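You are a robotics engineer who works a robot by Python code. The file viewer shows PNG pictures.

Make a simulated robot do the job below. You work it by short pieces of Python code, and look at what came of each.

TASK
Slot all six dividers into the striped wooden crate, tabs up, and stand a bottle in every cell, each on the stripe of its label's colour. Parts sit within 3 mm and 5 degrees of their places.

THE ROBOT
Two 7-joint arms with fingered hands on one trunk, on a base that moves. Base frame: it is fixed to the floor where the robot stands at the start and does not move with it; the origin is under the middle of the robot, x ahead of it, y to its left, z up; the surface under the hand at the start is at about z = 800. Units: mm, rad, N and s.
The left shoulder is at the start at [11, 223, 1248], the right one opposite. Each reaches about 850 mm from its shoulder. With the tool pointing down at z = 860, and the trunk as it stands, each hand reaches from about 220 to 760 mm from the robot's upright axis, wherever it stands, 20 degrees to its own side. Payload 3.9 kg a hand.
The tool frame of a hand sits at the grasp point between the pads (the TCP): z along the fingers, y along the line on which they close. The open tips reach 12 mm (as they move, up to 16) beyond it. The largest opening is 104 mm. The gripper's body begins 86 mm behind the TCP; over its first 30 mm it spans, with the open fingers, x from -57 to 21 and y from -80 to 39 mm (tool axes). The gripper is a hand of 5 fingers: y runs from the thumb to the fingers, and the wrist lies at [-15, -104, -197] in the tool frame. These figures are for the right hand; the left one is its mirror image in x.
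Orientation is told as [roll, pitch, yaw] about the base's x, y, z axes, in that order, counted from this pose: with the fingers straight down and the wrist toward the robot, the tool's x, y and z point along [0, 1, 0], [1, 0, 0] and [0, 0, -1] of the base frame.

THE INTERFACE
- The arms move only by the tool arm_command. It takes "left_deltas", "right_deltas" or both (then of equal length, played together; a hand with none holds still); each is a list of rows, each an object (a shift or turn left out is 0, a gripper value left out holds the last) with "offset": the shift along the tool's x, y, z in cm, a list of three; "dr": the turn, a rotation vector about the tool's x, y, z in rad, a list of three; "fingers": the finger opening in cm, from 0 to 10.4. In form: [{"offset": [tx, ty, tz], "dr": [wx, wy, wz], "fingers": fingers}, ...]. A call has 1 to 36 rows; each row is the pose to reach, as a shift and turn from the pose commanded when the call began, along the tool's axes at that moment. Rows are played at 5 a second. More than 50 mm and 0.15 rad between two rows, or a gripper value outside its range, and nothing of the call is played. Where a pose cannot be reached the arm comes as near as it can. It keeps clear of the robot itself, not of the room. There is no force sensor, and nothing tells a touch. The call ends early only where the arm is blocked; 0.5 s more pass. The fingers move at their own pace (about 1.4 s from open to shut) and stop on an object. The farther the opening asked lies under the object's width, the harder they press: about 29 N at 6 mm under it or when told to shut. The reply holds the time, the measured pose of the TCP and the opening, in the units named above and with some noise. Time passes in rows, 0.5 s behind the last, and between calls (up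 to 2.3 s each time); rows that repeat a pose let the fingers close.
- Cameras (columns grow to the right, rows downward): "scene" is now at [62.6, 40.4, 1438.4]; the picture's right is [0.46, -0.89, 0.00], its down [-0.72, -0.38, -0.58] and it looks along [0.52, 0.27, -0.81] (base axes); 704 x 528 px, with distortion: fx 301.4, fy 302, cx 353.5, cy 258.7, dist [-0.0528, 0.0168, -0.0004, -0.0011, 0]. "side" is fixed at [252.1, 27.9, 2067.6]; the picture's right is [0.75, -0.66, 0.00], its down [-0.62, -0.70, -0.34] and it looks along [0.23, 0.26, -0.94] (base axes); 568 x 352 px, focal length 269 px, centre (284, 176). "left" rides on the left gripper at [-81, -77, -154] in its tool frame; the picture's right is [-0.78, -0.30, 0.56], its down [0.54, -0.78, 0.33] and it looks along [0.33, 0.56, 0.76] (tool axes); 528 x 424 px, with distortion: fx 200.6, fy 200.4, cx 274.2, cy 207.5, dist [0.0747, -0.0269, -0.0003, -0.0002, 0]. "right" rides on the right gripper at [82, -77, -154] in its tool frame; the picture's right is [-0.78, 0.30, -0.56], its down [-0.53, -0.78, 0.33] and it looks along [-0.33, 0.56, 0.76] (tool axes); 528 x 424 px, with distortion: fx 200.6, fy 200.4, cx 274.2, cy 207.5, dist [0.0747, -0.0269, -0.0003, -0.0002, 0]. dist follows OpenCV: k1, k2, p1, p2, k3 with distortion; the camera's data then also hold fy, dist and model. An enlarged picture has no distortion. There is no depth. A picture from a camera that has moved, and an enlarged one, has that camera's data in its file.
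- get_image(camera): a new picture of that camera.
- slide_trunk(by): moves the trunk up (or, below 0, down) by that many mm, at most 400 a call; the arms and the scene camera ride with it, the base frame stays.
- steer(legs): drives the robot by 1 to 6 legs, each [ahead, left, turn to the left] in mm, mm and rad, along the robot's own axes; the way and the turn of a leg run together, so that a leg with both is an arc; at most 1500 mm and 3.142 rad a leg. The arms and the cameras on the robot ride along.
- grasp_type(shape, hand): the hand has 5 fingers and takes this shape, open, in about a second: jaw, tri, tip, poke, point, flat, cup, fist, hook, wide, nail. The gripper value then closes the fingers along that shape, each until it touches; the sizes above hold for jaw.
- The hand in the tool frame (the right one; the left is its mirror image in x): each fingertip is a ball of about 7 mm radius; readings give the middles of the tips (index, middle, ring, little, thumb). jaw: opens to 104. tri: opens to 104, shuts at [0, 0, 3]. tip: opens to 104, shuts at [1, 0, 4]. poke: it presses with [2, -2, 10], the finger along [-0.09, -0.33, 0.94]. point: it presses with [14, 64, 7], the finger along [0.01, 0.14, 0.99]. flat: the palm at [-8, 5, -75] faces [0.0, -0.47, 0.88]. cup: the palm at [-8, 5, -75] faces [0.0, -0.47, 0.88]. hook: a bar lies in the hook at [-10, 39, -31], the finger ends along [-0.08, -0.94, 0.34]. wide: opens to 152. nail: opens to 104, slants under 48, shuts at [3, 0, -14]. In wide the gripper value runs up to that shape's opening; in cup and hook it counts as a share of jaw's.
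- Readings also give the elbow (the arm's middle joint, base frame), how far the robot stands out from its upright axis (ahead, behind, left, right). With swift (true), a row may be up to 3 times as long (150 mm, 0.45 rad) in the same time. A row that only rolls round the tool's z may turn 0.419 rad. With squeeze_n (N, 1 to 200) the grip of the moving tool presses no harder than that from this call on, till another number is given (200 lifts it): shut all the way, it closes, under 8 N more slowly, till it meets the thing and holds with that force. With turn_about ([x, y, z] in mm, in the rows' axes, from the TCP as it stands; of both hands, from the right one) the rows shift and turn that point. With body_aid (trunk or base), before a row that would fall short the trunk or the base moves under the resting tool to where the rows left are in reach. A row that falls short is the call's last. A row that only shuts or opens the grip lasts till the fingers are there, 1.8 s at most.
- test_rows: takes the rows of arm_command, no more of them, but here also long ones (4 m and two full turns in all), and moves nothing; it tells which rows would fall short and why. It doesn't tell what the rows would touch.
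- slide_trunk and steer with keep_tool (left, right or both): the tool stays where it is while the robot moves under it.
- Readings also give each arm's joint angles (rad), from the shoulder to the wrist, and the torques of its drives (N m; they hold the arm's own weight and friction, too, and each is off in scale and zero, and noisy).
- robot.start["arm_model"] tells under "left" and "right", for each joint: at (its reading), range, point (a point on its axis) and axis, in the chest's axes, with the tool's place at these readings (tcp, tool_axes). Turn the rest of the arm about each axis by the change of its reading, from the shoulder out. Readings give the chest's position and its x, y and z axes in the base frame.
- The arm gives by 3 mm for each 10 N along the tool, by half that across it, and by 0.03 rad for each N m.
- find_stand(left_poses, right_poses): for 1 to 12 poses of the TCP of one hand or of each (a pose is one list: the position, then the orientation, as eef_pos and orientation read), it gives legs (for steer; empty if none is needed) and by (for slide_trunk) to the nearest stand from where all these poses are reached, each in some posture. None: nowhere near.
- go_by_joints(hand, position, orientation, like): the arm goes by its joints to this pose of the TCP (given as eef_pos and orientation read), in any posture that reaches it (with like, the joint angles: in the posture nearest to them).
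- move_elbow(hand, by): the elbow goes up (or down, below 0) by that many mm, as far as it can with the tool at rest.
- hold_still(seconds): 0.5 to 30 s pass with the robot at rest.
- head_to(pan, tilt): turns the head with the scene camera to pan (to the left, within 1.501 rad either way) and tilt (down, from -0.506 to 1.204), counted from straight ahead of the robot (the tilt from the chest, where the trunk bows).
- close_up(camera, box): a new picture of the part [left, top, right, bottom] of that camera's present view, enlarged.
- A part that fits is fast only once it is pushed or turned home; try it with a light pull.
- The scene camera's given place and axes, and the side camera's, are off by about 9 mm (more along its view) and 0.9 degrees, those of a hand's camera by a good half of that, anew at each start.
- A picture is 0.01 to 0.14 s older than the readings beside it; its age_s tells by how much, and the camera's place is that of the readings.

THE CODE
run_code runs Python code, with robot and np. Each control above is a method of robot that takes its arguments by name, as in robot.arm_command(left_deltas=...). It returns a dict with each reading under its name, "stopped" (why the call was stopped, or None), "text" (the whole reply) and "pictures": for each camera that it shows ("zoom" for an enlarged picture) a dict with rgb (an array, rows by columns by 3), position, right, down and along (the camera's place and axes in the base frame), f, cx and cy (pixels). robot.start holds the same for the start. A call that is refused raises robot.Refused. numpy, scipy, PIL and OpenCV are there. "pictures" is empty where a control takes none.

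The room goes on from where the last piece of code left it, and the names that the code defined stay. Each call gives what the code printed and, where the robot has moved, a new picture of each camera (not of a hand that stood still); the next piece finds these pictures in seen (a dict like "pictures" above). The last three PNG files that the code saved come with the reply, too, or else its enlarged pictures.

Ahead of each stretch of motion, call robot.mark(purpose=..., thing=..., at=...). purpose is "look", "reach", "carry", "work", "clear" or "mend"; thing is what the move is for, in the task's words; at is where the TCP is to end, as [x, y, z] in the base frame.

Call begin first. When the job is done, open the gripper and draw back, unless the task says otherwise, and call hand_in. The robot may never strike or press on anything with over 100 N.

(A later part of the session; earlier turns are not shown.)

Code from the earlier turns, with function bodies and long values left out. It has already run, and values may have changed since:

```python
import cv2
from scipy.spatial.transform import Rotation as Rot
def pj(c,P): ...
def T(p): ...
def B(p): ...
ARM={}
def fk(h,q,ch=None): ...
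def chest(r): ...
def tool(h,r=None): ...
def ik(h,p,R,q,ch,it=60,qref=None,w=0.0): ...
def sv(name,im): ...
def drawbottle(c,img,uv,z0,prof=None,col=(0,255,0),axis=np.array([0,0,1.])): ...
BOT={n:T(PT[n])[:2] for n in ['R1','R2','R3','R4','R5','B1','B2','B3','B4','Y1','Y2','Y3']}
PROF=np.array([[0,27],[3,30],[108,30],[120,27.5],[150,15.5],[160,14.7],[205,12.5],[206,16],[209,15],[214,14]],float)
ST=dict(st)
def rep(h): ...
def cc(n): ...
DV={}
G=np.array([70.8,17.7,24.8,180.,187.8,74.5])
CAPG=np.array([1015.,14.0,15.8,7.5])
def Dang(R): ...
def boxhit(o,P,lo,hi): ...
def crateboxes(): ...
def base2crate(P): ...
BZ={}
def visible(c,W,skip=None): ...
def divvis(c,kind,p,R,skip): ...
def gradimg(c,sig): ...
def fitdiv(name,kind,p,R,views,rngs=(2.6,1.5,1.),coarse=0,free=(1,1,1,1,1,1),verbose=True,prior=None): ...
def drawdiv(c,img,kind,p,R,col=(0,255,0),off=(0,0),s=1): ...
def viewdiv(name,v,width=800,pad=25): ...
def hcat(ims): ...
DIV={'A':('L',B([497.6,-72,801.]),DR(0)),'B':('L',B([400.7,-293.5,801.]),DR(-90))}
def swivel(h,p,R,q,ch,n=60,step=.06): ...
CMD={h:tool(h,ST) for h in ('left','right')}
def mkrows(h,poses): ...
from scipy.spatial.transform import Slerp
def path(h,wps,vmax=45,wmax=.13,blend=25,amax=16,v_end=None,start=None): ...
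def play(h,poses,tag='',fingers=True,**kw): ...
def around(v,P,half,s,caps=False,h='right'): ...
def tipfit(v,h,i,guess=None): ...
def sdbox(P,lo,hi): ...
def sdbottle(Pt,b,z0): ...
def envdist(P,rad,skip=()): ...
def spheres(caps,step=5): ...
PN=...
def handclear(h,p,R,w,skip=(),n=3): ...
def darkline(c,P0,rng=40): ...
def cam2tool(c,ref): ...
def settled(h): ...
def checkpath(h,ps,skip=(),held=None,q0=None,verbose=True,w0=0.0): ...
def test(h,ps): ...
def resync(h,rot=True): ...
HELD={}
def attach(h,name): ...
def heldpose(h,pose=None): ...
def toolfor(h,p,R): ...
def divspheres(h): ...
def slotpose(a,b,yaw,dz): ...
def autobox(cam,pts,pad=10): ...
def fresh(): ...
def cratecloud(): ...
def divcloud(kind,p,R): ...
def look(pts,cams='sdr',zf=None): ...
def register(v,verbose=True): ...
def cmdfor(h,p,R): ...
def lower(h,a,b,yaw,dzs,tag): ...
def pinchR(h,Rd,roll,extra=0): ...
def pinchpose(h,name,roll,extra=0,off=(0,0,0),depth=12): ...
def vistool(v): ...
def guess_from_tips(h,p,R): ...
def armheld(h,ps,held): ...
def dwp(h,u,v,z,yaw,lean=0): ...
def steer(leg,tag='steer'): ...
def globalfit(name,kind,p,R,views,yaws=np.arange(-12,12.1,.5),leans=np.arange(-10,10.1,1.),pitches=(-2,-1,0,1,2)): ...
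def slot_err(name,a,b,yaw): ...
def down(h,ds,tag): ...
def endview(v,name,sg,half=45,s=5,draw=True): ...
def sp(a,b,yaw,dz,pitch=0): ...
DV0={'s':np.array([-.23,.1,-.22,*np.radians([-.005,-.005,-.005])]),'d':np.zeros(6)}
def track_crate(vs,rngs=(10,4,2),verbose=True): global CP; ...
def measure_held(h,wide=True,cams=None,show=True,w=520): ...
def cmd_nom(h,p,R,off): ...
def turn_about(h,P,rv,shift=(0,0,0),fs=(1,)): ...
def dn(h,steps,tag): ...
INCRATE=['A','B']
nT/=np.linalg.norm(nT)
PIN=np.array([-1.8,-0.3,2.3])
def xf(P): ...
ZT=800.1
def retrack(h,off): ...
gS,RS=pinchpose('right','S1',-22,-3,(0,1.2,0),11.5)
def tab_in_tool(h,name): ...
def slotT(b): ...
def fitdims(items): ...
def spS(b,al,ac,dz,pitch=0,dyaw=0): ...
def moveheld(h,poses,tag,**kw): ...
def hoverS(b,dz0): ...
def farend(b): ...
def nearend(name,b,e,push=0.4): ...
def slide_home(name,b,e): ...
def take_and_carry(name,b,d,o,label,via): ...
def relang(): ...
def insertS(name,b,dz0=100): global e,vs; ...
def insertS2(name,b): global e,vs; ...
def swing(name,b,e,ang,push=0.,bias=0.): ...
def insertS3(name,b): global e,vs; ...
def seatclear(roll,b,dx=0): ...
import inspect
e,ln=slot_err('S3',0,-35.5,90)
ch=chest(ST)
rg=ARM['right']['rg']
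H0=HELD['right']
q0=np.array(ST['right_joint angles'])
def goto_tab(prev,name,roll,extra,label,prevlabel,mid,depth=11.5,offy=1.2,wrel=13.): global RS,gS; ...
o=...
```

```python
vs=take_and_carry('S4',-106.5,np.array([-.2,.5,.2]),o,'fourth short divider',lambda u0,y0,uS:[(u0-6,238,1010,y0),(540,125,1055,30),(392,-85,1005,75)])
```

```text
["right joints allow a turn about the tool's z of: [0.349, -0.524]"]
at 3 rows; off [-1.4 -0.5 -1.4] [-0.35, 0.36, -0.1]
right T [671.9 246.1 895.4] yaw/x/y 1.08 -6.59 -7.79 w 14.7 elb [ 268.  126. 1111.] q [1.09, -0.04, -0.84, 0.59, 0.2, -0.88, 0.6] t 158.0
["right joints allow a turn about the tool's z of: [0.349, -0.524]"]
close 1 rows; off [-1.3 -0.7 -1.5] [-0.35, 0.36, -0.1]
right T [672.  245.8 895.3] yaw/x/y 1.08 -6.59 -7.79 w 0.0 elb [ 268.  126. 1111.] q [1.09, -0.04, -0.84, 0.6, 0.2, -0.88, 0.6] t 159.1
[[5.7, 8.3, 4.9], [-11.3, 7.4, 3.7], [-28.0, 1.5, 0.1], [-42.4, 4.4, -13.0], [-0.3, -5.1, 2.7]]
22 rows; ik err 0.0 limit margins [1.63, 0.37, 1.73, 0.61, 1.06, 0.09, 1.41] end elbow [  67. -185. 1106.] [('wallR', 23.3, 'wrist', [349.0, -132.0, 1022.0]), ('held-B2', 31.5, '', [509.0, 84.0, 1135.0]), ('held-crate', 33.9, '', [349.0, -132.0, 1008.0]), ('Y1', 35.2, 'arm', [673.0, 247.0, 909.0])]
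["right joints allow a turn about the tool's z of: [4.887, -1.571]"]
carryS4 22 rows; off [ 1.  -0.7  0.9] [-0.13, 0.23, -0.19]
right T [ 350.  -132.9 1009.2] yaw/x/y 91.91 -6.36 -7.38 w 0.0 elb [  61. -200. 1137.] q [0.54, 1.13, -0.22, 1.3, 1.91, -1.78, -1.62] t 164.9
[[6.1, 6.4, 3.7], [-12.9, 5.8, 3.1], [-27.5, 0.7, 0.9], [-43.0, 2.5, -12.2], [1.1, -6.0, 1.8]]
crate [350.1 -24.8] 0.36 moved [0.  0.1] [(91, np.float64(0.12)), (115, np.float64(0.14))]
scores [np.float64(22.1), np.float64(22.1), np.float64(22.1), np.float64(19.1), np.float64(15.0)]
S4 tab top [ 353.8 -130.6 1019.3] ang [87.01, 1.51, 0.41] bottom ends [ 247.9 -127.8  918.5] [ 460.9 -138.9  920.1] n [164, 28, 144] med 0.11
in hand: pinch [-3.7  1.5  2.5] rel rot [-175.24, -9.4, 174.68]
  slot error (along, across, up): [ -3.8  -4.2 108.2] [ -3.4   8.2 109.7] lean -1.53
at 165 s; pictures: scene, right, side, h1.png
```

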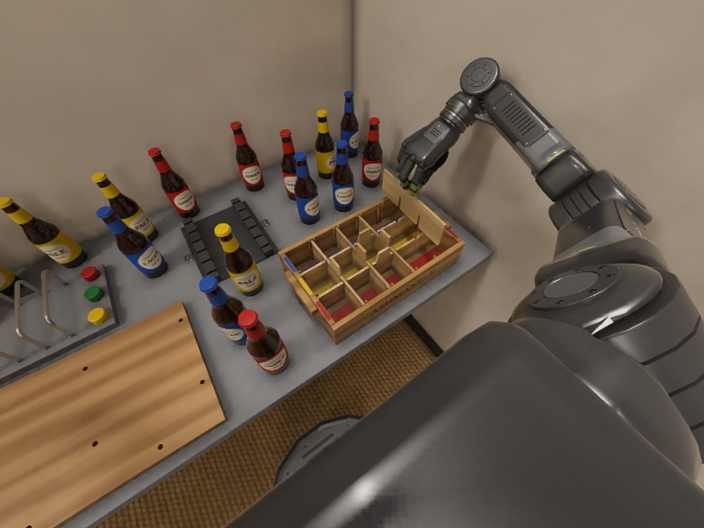

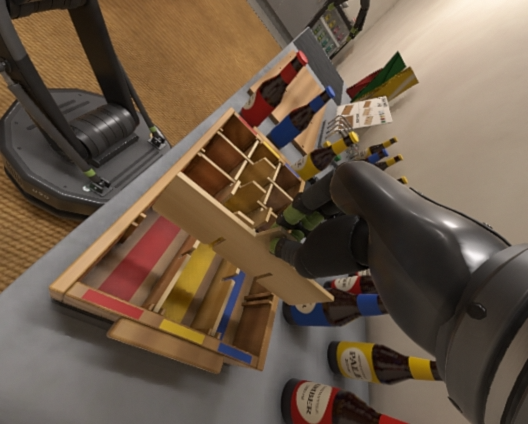

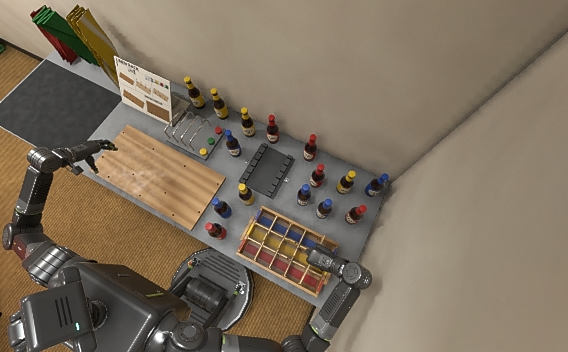

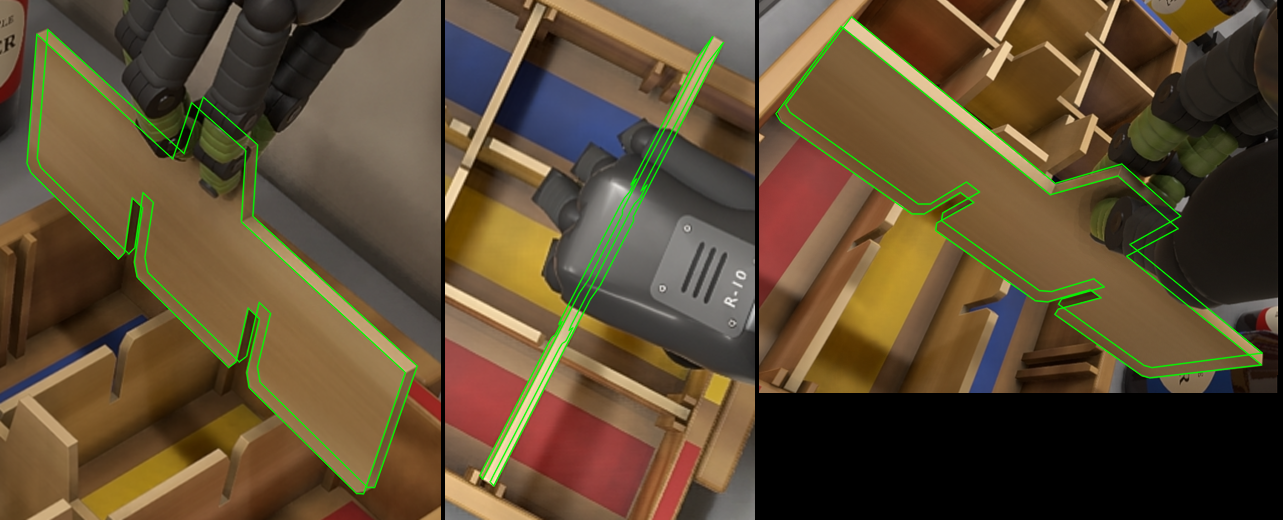

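```python
b=-106.5
ps=[(B(cmdfor('right',*spS(b,2.2,0,dz,pi))[0]),cmdfor('right',*spS(b,2.2,0,dz,pi))[1],0) for dz,pi in ((100,-4),(85,-4),(71,-4),(62,0),(30,0),(0,0))]
q,best,e_=checkpath('right',ps,('S4',)); r=robot.test_rows(right_deltas=mkrows('right',ps)); print(r['text'][:200])
if 'every row' in r['text'] and best['wallR'][0]>11:
    print(insertS('S4',b)); print(ST['right_fingertips'])
```

```text
6 rows; ik err 0.0 limit margins [1.6, 1.42, 2.26, 1.1, 0.97, 0.12, 1.11] end elbow [  61. -183. 1097.] [('B', 17.5, 'i3', [344.0, -133.0, 899.0]), ('wallR', 18.1, 'wrist', [344.0, -133.0, 899.0]), ('A', 20.3, 'r3', [344.0, -133.0, 899.0]), ('S3', 33.4, 'm2', [344.0, -133.0, 899.0])]
every row is in reach
right fingertips at the last pose, as now bent (base frame): [[360.0, 8.0, 895.0], [377.0, 15.0, 898.0], [392.0, 17.0, 902.0], [404.0, 24.0, 916.0], [370.0, -2.0, 896.0]]
seat clearance [[(17.8, 'wallR', 'wrist'), (19.4, 'A', 'r3')], [(17.8, 'wallR', 'wrist'), (20.7, 'A', 'r3')]]
["right joints allow a turn about the tool's z of: [2.094, -1.396]"]
hover 8 rows; off [-0.3 -0.8 -1.3] [-0.27, -0.01, -0.3]
right T [ 349.7 -133.5  983.1] yaw/x/y 94.94 -2.32 -9.12 w 0.0 elb [  82. -191. 1129.] q [0.64, 1.09, -0.36, 1.17, 1.9, -1.84, -1.7] t 166.9
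crate [350.  -24.9] 0.37 moved [-0. -0.] [(105, np.float64(0.13)), (113, np.float64(0.13))]
scores [np.float64(21.7), np.float64(21.7), np.float64(21.6), np.float64(18.0), np.float64(15.9)]
S4 tab top [ 355.3 -131.6  994.1] ang [91.06, -0.29, -3.51] bottom ends [ 242.7 -133.2  900.8] [ 455.6 -129.2  887.8] n [164, 61, 141] med 0.14
in hand: pinch [-4.9  1.3  1.4] rel rot [-176.07, -8.96, 174.8]
  slot error (along, across, up): [ 1.4  1.2 90.5] [ 1.8 -1.5 77.4] lean 0.25
in-hand change 0.96
["right joints allow a turn about the tool's z of: [0.873, -1.396]"]
farend 6 rows; off [ 0.9 -0.8 -0.1] [0.02, 0.18, -0.18]
right T [ 354.1 -133.2  971.4] yaw/x/y 94.36 -1.64 -9.17 w 0.0 elb [  80. -191. 1132.] q [0.65, 1.08, -0.4, 1.15, 1.9, -1.81, -1.71] t 168.6
crate [350.  -24.9] 0.37 moved [-0.  0.] [(107, np.float64(0.13)), (116, np.float64(0.12))]
scores [np.float64(21.8), np.float64(21.7), np.float64(21.7), np.float64(20.0), np.float64(20.0)]
S4 tab top [ 357.5 -131.   980.7] ang [91.32, 0.73, -4.49] bottom ends [ 243.4 -134.8  889.4] [ 456.  -130.1  872.7] n [166, 61, 142] med 0.15
in hand: pinch [-2.5  1.4  3. ] rel rot [-176.94, -9.98, 174.36]
  slot error (along, across, up): [ 0.6  2.8 79. ] [ 1.3 -0.5 62.3] lean -0.80
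farend
[[6.1, 6.4, 3.7], [-9.2, 7.1, 3.4], [-27.5, 0.7, 0.9], [-43.0, 2.5, -12.2], [0.0, -6.7, 2.0]]
at 169 s; pictures: scene, right, side, h1.png
```

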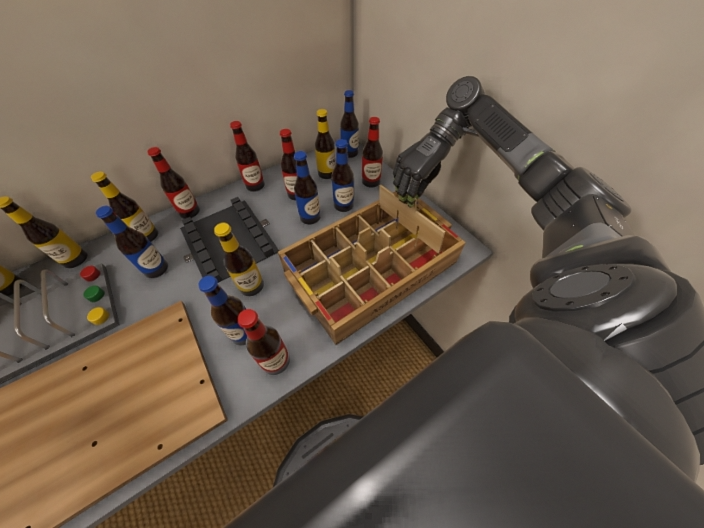

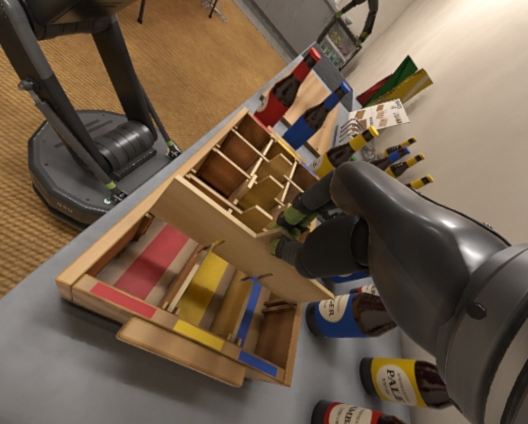

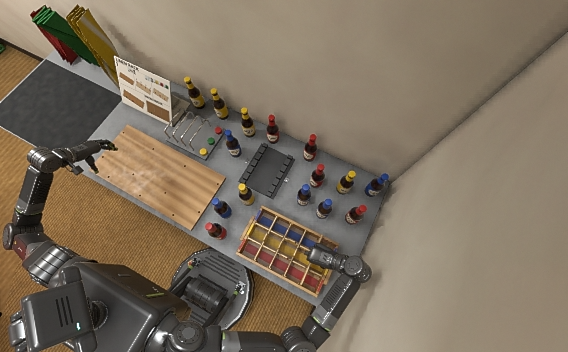

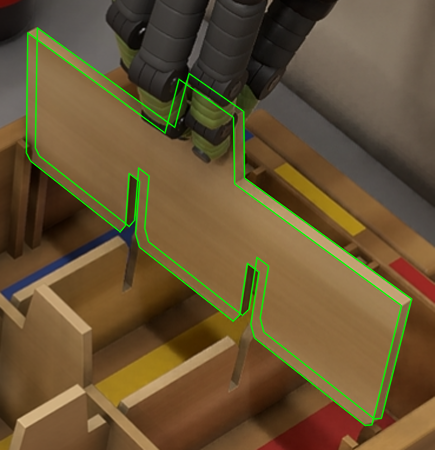

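```python
def lineup(name,b,f=.85,al=-.5):
    global vs,e
    R1=HELD['right'][2].copy(); zf=e[1,2]
    kind,p,R=DIV[name]; pT,RT_=spS(b,al,0,(zf+74.9)/2,-np.degrees((74.9-zf)/213))
    Rm=Slerp([0,1],Rot.from_matrix([R,RT_]))(f).as_matrix()
    moveheld('right',[(p+(pT-p)*f,Rm)],'line')
    vs=measure_held('right',False,show=False); e,ln=slot_err(name,0,b,90); print('in-hand change %.2f'%np.degrees(np.linalg.norm(Rot.from_matrix(R1.T@HELD['right'][2]).as_rotvec())))
    sv('h1',hcat([viewdiv(name,v,450) for v in vs])); print(ST['right_fingertips'])
lineup('S4',b,.9)
if abs(e[0,1])<1.3 and e[0,0]<0.3 and e[0,2]<76.6:
    e[0,2]=min(e[0,2],75.5); print(insertS3('S4',b)); print(ST['right_fingertips'])
```

```text
["right joints allow a turn about the tool's z of: [5.061, -1.396]"]
line 1 rows; off [-0.3 -1.3  0.1] [-0.09, -0.04, -0.22]
right T [ 352.7 -133.9  969.8] yaw/x/y 93.45 -2.88 -9.64 w 0.0 elb [  75. -191. 1128.] q [0.62, 1.09, -0.38, 1.16, 1.92, -1.79, -1.72] t 169.5
crate [350.  -24.9] 0.37 moved [ 0. -0.] [(108, np.float64(0.13)), (115, np.float64(0.12))]
scores [np.float64(21.9), np.float64(21.9), np.float64(21.6), np.float64(21.5), np.float64(19.5)]
S4 tab top [ 357.5 -131.7  979.7] ang [92.42, 1.43, -4.17] bottom ends [ 244.1 -138.8  887.7] [ 456.7 -130.2  872.2] n [168, 28, 140] med 0.15
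in hand: pinch [-4.   1.2  2.5] rel rot [-179.03, -11.12, 173.11]
  slot error (along, across, up): [ 0.   6.7 77.4] [ 0.7 -0.5 61.9] lean -1.57
in-hand change 2.51
[[6.1, 6.4, 3.7], [-9.2, 7.1, 3.4], [-27.5, 0.7, 0.9], [-43.0, 2.5, -12.2], [-1.0, -7.4, 2.5]]
at 169 s; pictures: scene, side, h1.png
```

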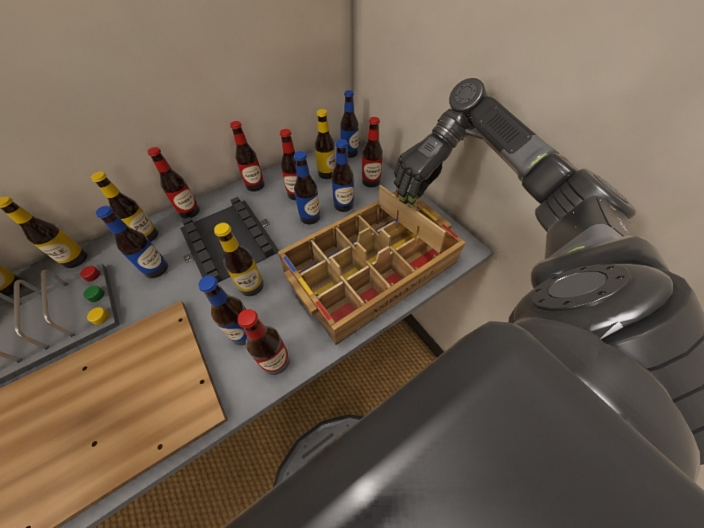

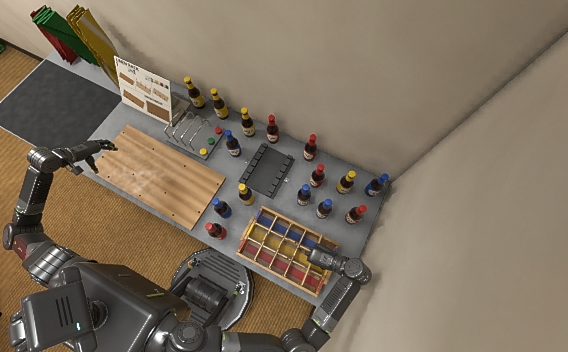

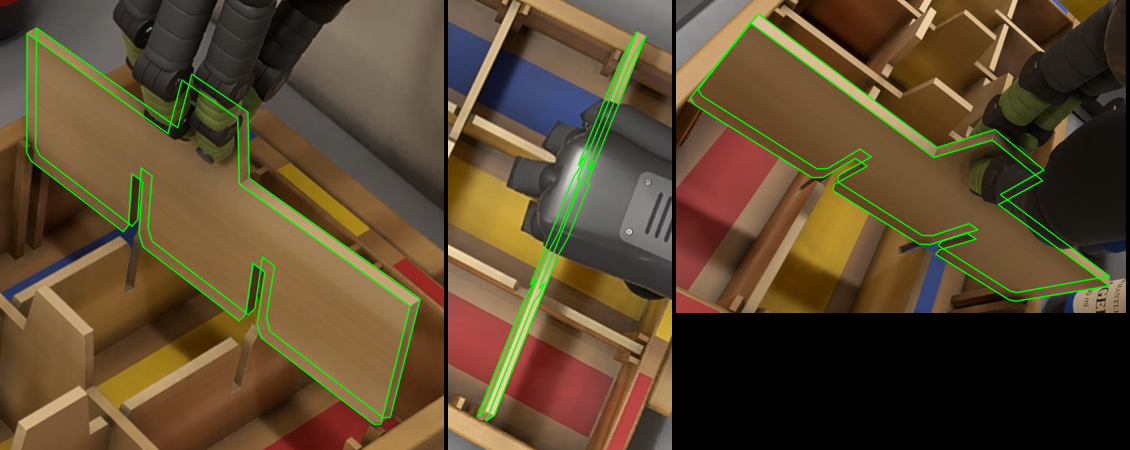

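```python
lineup('S4',b,.72,-.1)
if abs(e[0,1])<1.3 and e[0,0]<0.3 and e[0,2]<76.8:
    e[0,2]=min(e[0,2],75.5); print(insertS3('S4',b)); print(ST['right_fingertips'])
```

```text
["right joints allow a turn about the tool's z of: [4.887, -1.396]"]
line 1 rows; off [-1.  -1.2 -1.7] [0.08, 0.21, -0.0]
right T [ 351.7 -133.2  967.1] yaw/x/y 92.13 -3.15 -10.85 w 0.0 elb [  71. -192. 1133.] q [0.59, 1.1, -0.36, 1.16, 1.94, -1.77, -1.72] t 170.0
crate [350.1 -24.9] 0.36 moved [ 0. -0.] [(106, np.float64(0.16)), (118, np.float64(0.13))]
scores [np.float64(19.9), np.float64(19.9), np.float64(19.8), np.float64(18.9), np.float64(18.8)]
S4 tab top [ 356.7 -131.2  978.4] ang [90.94, 0.32, -3.62] bottom ends [ 244.  -133.6  885.4] [ 456.9 -130.2  871.9] n [167, 61, 137] med 0.15
in hand: pinch [-4.3  1.6  1.2] rel rot [-178.8, -11.22, 173.46]
  slot error (along, across, up): [ 0.1  1.5 75. ] [ 0.5 -0.5 61.6] lean -0.35
in-hand change 0.39
[[6.1, 6.4, 3.7], [-9.2, 7.1, 3.4], [-27.5, 0.7, 0.9], [-43.0, 2.5, -12.2], [-1.0, -7.4, 2.5]]
at 170 s; pictures: scene, side, h1.png
```

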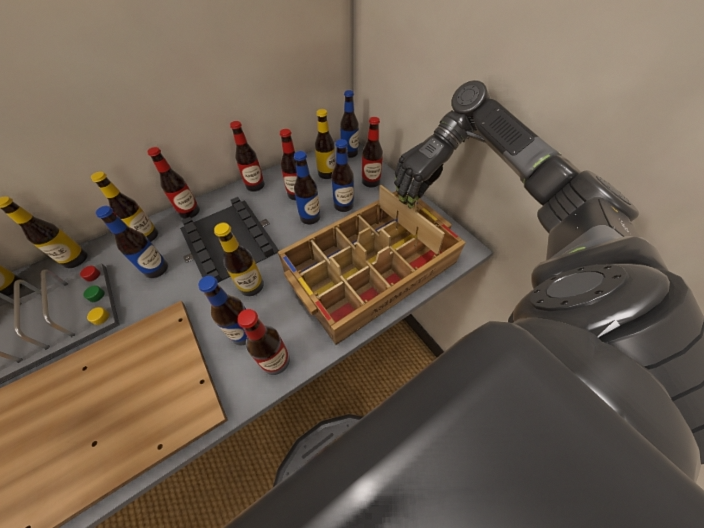

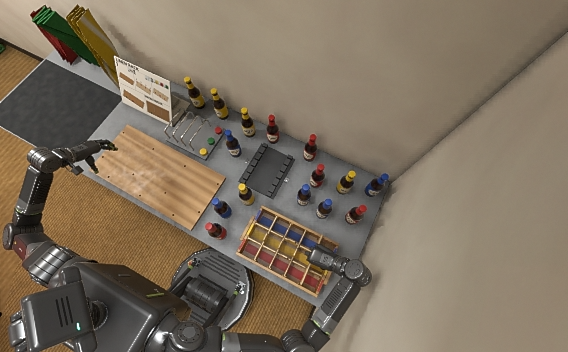

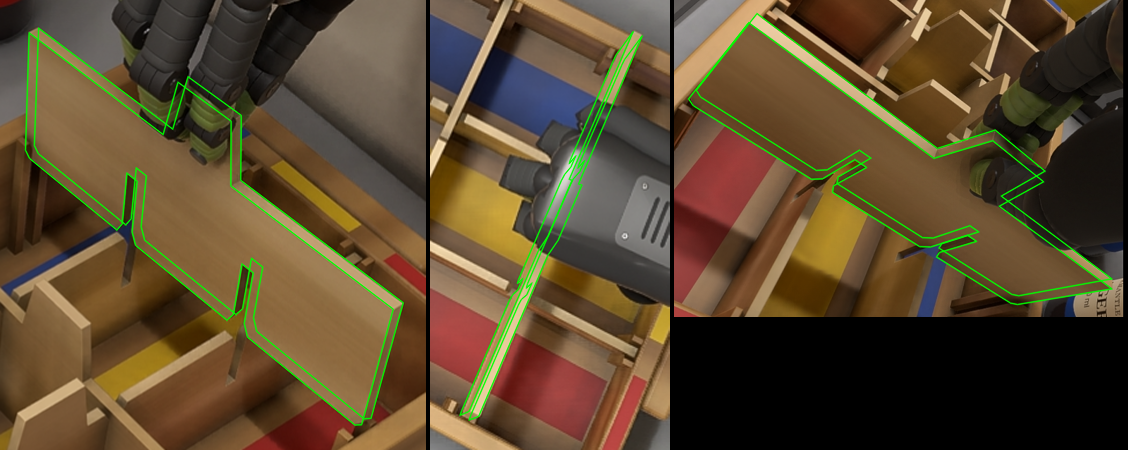

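```python
swing('S4',b,e,np.degrees((e[0,2]-e[1,2])/213),push=.3,bias=-.1)
vs=measure_held('right',False,show=False); e,ln=slot_err('S4',0,b,90); sv('h1',viewdiv('S4',vs[0],450))
if e[:,2].max()<68:
    e=slide_home('S4',b,e)
print(ST['right_fingertips'])
```

```text
["right joints allow a turn about the tool's z of: [5.061, -1.571]"]
swing 4 rows; off [ 0.8 -0.3  0.2] [-0.34, 0.08, -0.21]
right T [ 348.5 -131.5  962.2] yaw/x/y 91.54 -6.88 -10.33 w 0.0 elb [  52. -200. 1129.] q [0.48, 1.14, -0.31, 1.24, 1.98, -1.68, -1.75] t 171.3
crate [350.1 -24.9] 0.36 moved [ 0. -0.] [(103, np.float64(0.15)), (117, np.float64(0.13))]
scores [np.float64(19.3), np.float64(19.3), np.float64(19.2), np.float64(18.3), np.float64(15.1)]
S4 tab top [ 351.9 -130.   971.7] ang [90.42, 0.54, -0.53] bottom ends [ 244.4 -131.7  872.7] [ 457.6 -130.2  870.8] n [160, 61, 137] med 0.17
in hand: pinch [-3.   0.8  3. ] rel rot [-178.93, -11.0, 172.79]
  slot error (along, across, up): [-0.3 -0.3 62.4] [-0.3 -0.5 60.4] lean -0.54
["right joints allow a turn about the tool's z of: [1.222, -1.396]"]
slide 6 rows; off [-1.3 -0.6 -0.8] [-0.34, 0.08, -0.21]
right T [ 345.7 -131.8  925.8] yaw/x/y 91.54 -6.88 -10.33 w 0.0 elb [  54. -194. 1118.] q [0.44, 1.1, -0.32, 1.19, 1.95, -1.64, -1.82] t 172.9
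crate [350.  -24.9] 0.37 moved [-0. -0.] [(97, np.float64(0.12)), (112, np.float64(0.12))]
scores [np.float64(16.2), np.float64(16.2), np.float64(15.9), np.float64(15.7), np.float64(15.6)]
S4 tab top [ 350.5 -130.3  936.3] ang [90.32, 0.43, 0.11] bottom ends [ 244.1 -131.6  836.1] [ 457.4 -130.4  836.5] n [122, 67, 106] med 0.16
in hand: pinch [-4.7  0.9  2.3] rel rot [-178.82, -10.9, 173.44]
  slot error (along, across, up): [-0.  -0.4 25.8] [-0.  -0.3 26.2] lean -0.43
["right joints allow a turn about the tool's z of: [1.222, -1.396]"]
seat 5 rows; off [-1.7 -1.7  1. ] [-0.39, 0.08, -0.15]
right T [ 345.2 -132.9  900. ] yaw/x/y 91.61 -6.88 -10.27 w 0.0 elb [  51. -187. 1105.] q [0.43, 1.06, -0.33, 1.14, 1.92, -1.63, -1.87] t 174.2
crate [350.  -24.9] 0.36 moved [ 0. -0.] [(92, np.float64(0.15)), (112, np.float64(0.12))]
scores [np.float64(16.4), np.float64(16.0), np.float64(15.5), np.float64(14.3), np.float64(13.8)]
S4 tab top [ 348.2 -132.   911.6] ang [91.19, 0.43, -1.32] bottom ends [ 239.3 -135.   814.1] [ 452.5 -130.7  809.2] n [83, 46, 81] med 0.28
in hand: pinch [-2.7  0.6  0.8] rel rot [-179.63, -10.75, 171.87]
  slot error (along, across, up): [4.8 2.9 3.8] [ 4.8 -0.1 -1.2] lean -0.45
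[[4.5, 4.9, 4.1], [-13.4, 6.2, 2.9], [-27.5, 0.7, 0.9], [-43.0, 2.5, -12.2], [0.1, -7.0, 3.1]]
at 174 s; pictures: scene, right, side, h1.png
```

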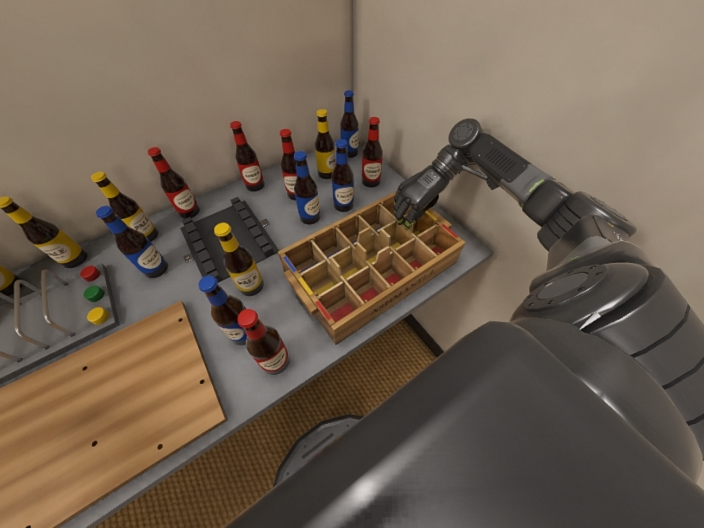

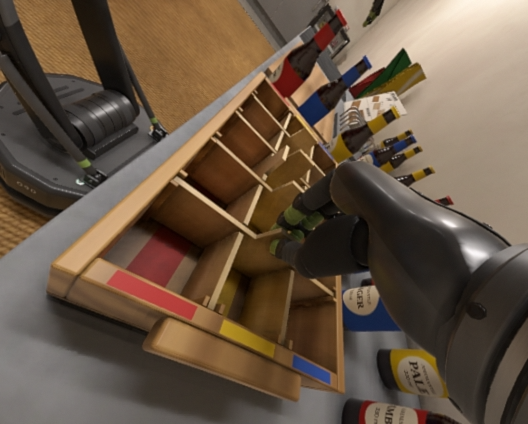

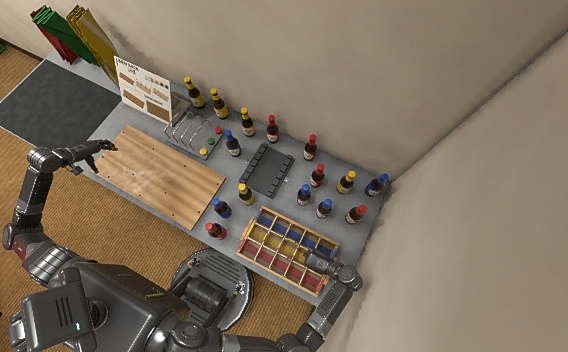

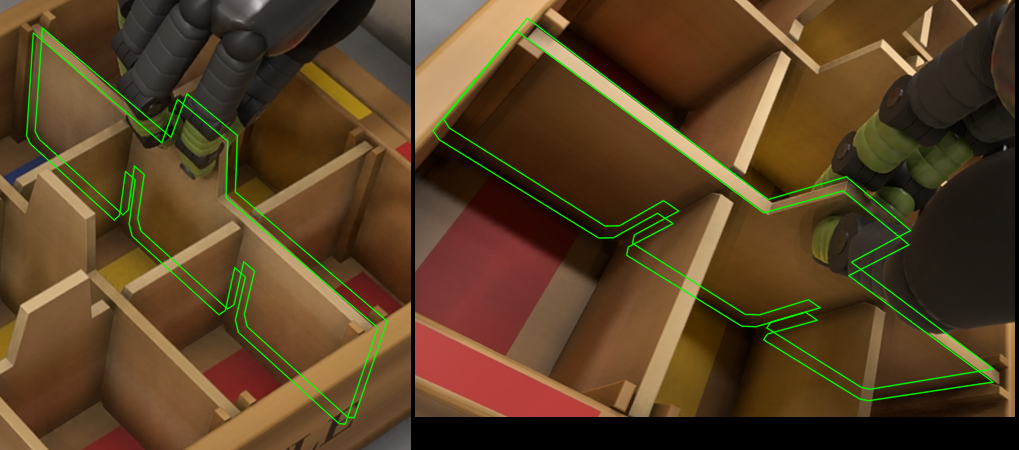

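```python
p0,R0_=slotpose(0,b,90,0)
fitdiv('S4','S',p0,R0_,vs,rngs=(1.5,1.),verbose=True) if DIV['S4'][0]=='S' else fitdiv('S4',DIV['S4'][0],p0,R0_,vs,rngs=(1.5,1.))
e,ln=slot_err('S4',0,b,90); sv('h1',hcat([viewdiv('S4',v,520) for v in vs]))
```

```text
S4 tab top [ 349.6 -130.9  908.3] ang [90.51, 0.73, -0.16] bottom ends [ 242.7 -133.1  808.6] [ 456.  -131.2  808. ] n [40, 20, 40] med 0.33
  slot error (along, across, up): [ 1.3  1.1 -1.8] [ 1.3  0.5 -2.4] lean -0.73
at 174 s; pictures: h1.png
```

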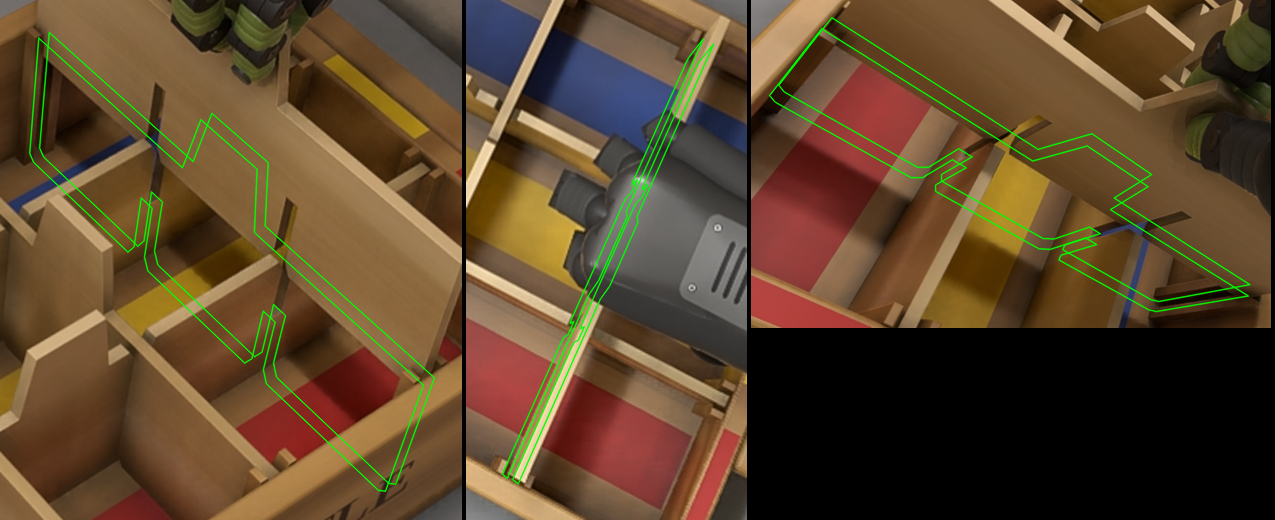

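```python
vs=look(np.vstack([cratecloud(),divcloud(DIV['S4'][0],p0,R0_)]),'sdr'); track_crate(vs)
for v in vs: register(v,False)
fitdiv('S4',DIV['S4'][0],p0,R0_,vs,rngs=(1.5,1.))
e,ln=slot_err('S4',0,b,90); sv('h1',hcat([viewdiv('S4',v,520) for v in vs]))
for k,bb in (('S3',-35.5),):
    fitdiv(k,*DIV[k],vs,rngs=(1.5,1.)); slot_err(k,0,bb,90)
```

```text
crate [350.  -24.9] 0.36 moved [-0. -0.] [(92, np.float64(0.15)), (111, np.float64(0.11))]
S4 tab top [ 350.7 -130.7  909.9] ang [90.29, 0.12, -0.05] bottom ends [ 243.9 -131.5  810. ] [ 457.2 -130.4  809.8] n [98, 61, 92] med 0.14
  slot error (along, across, up): [ 0.1 -0.6 -0.4] [ 0.1 -0.3 -0.6] lean -0.12
S3 tab top [350.5 -59.9 909.8] ang [90.33, -0.18, -0.04] bottom ends [243.7 -60.2 809.9] [457.  -59.  809.7] n [113, 96, 68] med 0.14
  slot error (along, across, up): [-0.1 -0.8 -0.4] [-0.1 -0.7 -0.6] lean 0.18
at 174 s; pictures: h1.png
```

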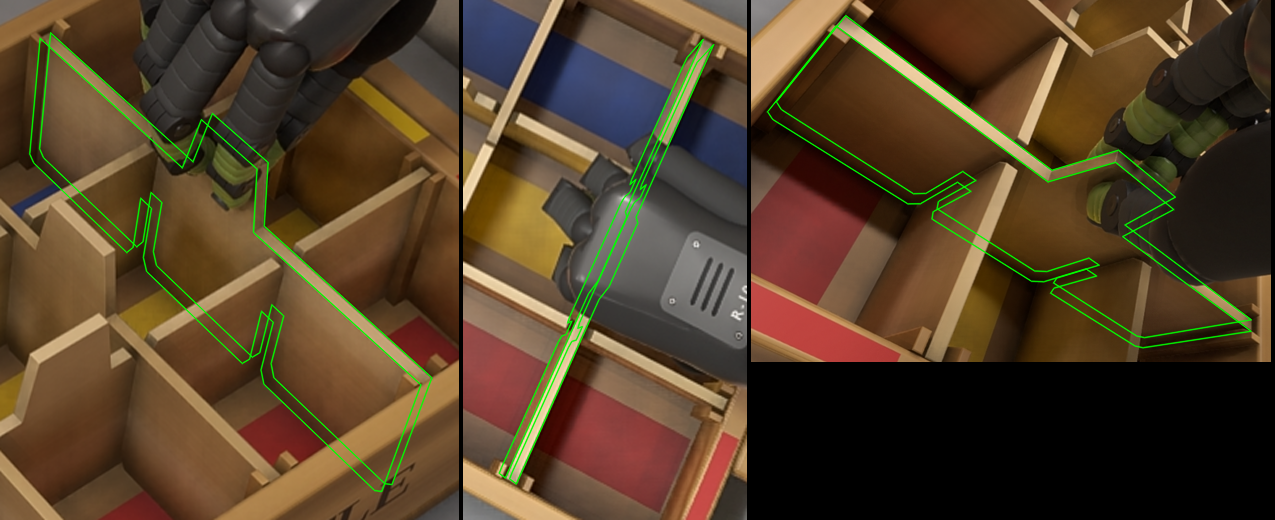

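```python
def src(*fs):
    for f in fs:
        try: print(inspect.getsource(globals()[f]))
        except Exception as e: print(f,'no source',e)
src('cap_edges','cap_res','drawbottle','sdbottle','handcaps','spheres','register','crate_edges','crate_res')
print(PROF,CAPG,G,PN,BZ,PIN,nT)
```

```text
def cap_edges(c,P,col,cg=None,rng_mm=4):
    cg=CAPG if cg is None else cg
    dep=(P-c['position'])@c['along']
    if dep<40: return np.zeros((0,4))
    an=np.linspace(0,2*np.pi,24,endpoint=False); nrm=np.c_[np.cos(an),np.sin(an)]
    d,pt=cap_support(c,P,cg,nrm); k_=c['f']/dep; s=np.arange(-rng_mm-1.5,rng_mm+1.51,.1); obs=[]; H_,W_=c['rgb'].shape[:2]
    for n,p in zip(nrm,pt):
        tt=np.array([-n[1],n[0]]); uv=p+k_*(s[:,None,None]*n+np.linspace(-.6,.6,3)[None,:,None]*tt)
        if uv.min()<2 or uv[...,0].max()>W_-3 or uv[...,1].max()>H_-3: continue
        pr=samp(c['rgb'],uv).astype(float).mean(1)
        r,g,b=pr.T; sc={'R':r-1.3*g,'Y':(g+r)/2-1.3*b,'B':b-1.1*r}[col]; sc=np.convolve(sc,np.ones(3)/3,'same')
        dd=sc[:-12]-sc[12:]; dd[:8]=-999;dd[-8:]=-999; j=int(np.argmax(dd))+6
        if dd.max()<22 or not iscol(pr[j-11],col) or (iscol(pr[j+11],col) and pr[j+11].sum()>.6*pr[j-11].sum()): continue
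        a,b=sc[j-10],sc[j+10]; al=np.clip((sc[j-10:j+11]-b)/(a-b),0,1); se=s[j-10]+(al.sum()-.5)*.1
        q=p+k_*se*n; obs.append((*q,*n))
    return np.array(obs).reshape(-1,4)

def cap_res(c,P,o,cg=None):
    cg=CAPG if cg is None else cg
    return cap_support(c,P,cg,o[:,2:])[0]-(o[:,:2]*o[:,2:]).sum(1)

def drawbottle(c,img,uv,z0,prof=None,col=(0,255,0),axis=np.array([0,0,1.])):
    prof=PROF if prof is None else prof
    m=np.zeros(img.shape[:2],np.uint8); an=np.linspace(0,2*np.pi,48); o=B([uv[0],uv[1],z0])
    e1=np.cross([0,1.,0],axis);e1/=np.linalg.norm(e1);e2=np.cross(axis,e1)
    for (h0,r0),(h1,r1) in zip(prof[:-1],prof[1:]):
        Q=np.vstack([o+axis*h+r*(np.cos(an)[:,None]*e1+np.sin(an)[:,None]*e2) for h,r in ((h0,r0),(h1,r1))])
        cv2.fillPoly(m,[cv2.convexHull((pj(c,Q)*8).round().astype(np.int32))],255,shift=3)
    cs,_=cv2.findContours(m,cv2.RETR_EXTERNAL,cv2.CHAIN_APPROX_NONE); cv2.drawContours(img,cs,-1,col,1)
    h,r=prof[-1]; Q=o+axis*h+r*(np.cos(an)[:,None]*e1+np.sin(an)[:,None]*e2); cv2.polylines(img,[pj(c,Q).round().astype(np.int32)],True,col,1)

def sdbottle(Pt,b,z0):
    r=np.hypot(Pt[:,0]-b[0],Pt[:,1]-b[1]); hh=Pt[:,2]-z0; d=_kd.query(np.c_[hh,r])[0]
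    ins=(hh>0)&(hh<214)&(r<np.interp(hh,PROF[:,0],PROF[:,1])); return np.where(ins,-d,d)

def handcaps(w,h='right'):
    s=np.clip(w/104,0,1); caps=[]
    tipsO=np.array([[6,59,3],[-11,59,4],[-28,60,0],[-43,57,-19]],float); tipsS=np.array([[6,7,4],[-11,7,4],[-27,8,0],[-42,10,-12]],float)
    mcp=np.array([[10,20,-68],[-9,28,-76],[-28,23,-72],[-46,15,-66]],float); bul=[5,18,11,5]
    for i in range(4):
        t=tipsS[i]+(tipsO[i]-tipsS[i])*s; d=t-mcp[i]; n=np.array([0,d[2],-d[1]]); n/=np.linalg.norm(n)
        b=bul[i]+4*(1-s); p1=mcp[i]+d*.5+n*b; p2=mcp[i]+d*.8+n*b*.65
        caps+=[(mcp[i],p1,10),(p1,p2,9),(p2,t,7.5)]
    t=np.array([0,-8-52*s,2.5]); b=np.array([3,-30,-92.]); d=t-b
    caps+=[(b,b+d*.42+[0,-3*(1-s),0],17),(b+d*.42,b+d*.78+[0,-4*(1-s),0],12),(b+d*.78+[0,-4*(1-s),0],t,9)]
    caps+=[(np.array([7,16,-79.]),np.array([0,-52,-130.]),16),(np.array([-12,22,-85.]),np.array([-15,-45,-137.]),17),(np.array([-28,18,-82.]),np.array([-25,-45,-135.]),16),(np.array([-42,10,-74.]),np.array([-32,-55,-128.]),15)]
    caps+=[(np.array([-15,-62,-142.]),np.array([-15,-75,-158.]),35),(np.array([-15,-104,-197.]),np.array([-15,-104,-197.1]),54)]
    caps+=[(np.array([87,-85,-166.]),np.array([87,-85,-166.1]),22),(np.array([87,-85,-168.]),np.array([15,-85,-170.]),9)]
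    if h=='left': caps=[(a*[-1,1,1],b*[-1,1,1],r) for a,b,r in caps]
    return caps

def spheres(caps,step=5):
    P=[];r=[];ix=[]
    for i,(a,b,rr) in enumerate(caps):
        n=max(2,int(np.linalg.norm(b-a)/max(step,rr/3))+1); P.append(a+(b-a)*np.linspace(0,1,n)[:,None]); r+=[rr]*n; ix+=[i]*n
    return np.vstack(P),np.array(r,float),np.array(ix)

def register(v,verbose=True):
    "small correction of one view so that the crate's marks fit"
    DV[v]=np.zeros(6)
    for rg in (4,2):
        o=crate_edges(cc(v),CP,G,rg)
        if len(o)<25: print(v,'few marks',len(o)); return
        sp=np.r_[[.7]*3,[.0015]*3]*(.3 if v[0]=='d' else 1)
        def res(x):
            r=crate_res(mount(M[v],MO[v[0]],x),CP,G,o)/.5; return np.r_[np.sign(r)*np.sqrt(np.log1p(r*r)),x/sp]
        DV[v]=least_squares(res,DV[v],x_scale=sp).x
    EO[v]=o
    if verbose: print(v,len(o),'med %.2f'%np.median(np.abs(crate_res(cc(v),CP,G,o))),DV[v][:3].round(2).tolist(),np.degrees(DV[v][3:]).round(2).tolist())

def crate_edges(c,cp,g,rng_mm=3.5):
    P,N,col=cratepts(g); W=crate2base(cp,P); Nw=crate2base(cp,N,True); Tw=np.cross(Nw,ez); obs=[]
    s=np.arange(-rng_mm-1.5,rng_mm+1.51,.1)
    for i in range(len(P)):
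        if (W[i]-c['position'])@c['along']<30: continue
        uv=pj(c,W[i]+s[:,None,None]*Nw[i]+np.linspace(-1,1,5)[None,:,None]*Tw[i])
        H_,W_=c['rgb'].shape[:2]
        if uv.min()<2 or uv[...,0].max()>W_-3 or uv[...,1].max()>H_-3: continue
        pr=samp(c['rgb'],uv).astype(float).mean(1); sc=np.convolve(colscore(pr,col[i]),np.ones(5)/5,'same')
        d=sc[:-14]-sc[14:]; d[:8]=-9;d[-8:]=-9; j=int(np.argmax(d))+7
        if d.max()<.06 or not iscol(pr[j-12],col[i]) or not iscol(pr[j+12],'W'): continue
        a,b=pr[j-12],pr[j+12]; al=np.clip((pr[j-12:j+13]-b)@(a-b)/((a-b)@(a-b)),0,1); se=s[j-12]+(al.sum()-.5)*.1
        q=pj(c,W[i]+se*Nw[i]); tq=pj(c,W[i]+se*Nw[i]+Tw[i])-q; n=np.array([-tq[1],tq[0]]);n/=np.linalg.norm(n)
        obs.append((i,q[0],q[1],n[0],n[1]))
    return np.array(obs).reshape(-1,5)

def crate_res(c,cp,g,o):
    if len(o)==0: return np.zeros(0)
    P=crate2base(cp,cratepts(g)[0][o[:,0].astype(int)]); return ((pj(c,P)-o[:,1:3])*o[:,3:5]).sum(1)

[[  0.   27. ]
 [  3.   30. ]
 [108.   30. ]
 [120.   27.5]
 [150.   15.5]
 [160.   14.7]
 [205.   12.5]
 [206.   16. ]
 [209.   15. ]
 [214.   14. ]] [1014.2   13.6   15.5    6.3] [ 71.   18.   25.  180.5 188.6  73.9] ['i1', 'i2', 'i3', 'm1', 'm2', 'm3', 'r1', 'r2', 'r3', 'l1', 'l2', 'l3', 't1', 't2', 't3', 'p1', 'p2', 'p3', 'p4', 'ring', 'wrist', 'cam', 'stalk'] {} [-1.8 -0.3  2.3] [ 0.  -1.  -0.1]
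at 174 s; pictures: none, as the robot has not moved
```

```python
def botcloud(p,a=np.array([0,0,1.])):
    e1=np.cross([0,1.,0],a);e1/=np.linalg.norm(e1);e2=np.cross(a,e1); an=np.linspace(0,2*np.pi,12)
    return np.vstack([p+a*h+r*(np.cos(an)[:,None]*e1+np.sin(an)[:,None]*e2) for h,r in ((0,34),(108,34),(214,20))])
def viewbot(v,p,a=np.array([0,0,1.]),size=600,draw=True,rings=()):
    c=cc(v); uv=pj(c,botcloud(p,a)); H_,W_=c['rgb'].shape[:2]
    x0,y0=np.maximum(uv.min(0)-15,0).astype(int); x1,y1=np.minimum(uv.max(0)+15,[W_,H_]).astype(int); s=size/max(x1-x0,y1-y0)
    im=cv2.resize(c['rgb'][y0:y1,x0:x1],None,fx=s,fy=s,interpolation=cv2.INTER_CUBIC)
    c2=dict(c); c2['f']=c['f']*s; c2['cx']=(c['cx']-x0+.5)*s-.5; c2['cy']=(c['cy']-y0+.5)*s-.5
    if draw:
        pt=T(p); drawbottle(c2,im,pt[:2],pt[2],axis=a)
    e1=np.cross([0,1.,0],a);e1/=np.linalg.norm(e1);e2=np.cross(a,e1); an=np.linspace(0,2*np.pi,60); N=np.cos(an)[:,None]*e1+np.sin(an)[:,None]*e2
    for h,r in rings:
        Q=p+a*h+r*N; m=((c['position']-Q)*N).sum(1)>0
        for x in pj(c2,Q[m]): cv2.circle(im,tuple(x.round().astype(int)),1,(0,255,255),-1)
    return im
ims=[]
for k in ('R1','Y1','B1'):
    p=B([*BOT[k],ZT]); v=look(botcloud(p),'s')[0]; DV[v]=DV0['s'].copy(); ims.append(viewbot(v,p,draw=True,rings=((20,30),(90,30),(160,14.7),(195,13))))
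sv('h1',hcat(ims))
ims=[]
for k in ('R3','B3'):
    p=B([*BOT[k],ZT]); v=look(botcloud(p),'s')[0]; DV[v]=DV0['s'].copy(); ims.append(viewbot(v,p,draw=False,size=700)); ims.append(viewbot(v,p,draw=True,size=700,rings=((20,30),(90,30),(160,14.7),(195,13))))
sv('h2',hcat(ims))
```

```text
at 174 s; pictures: h1.png, h2.png
```

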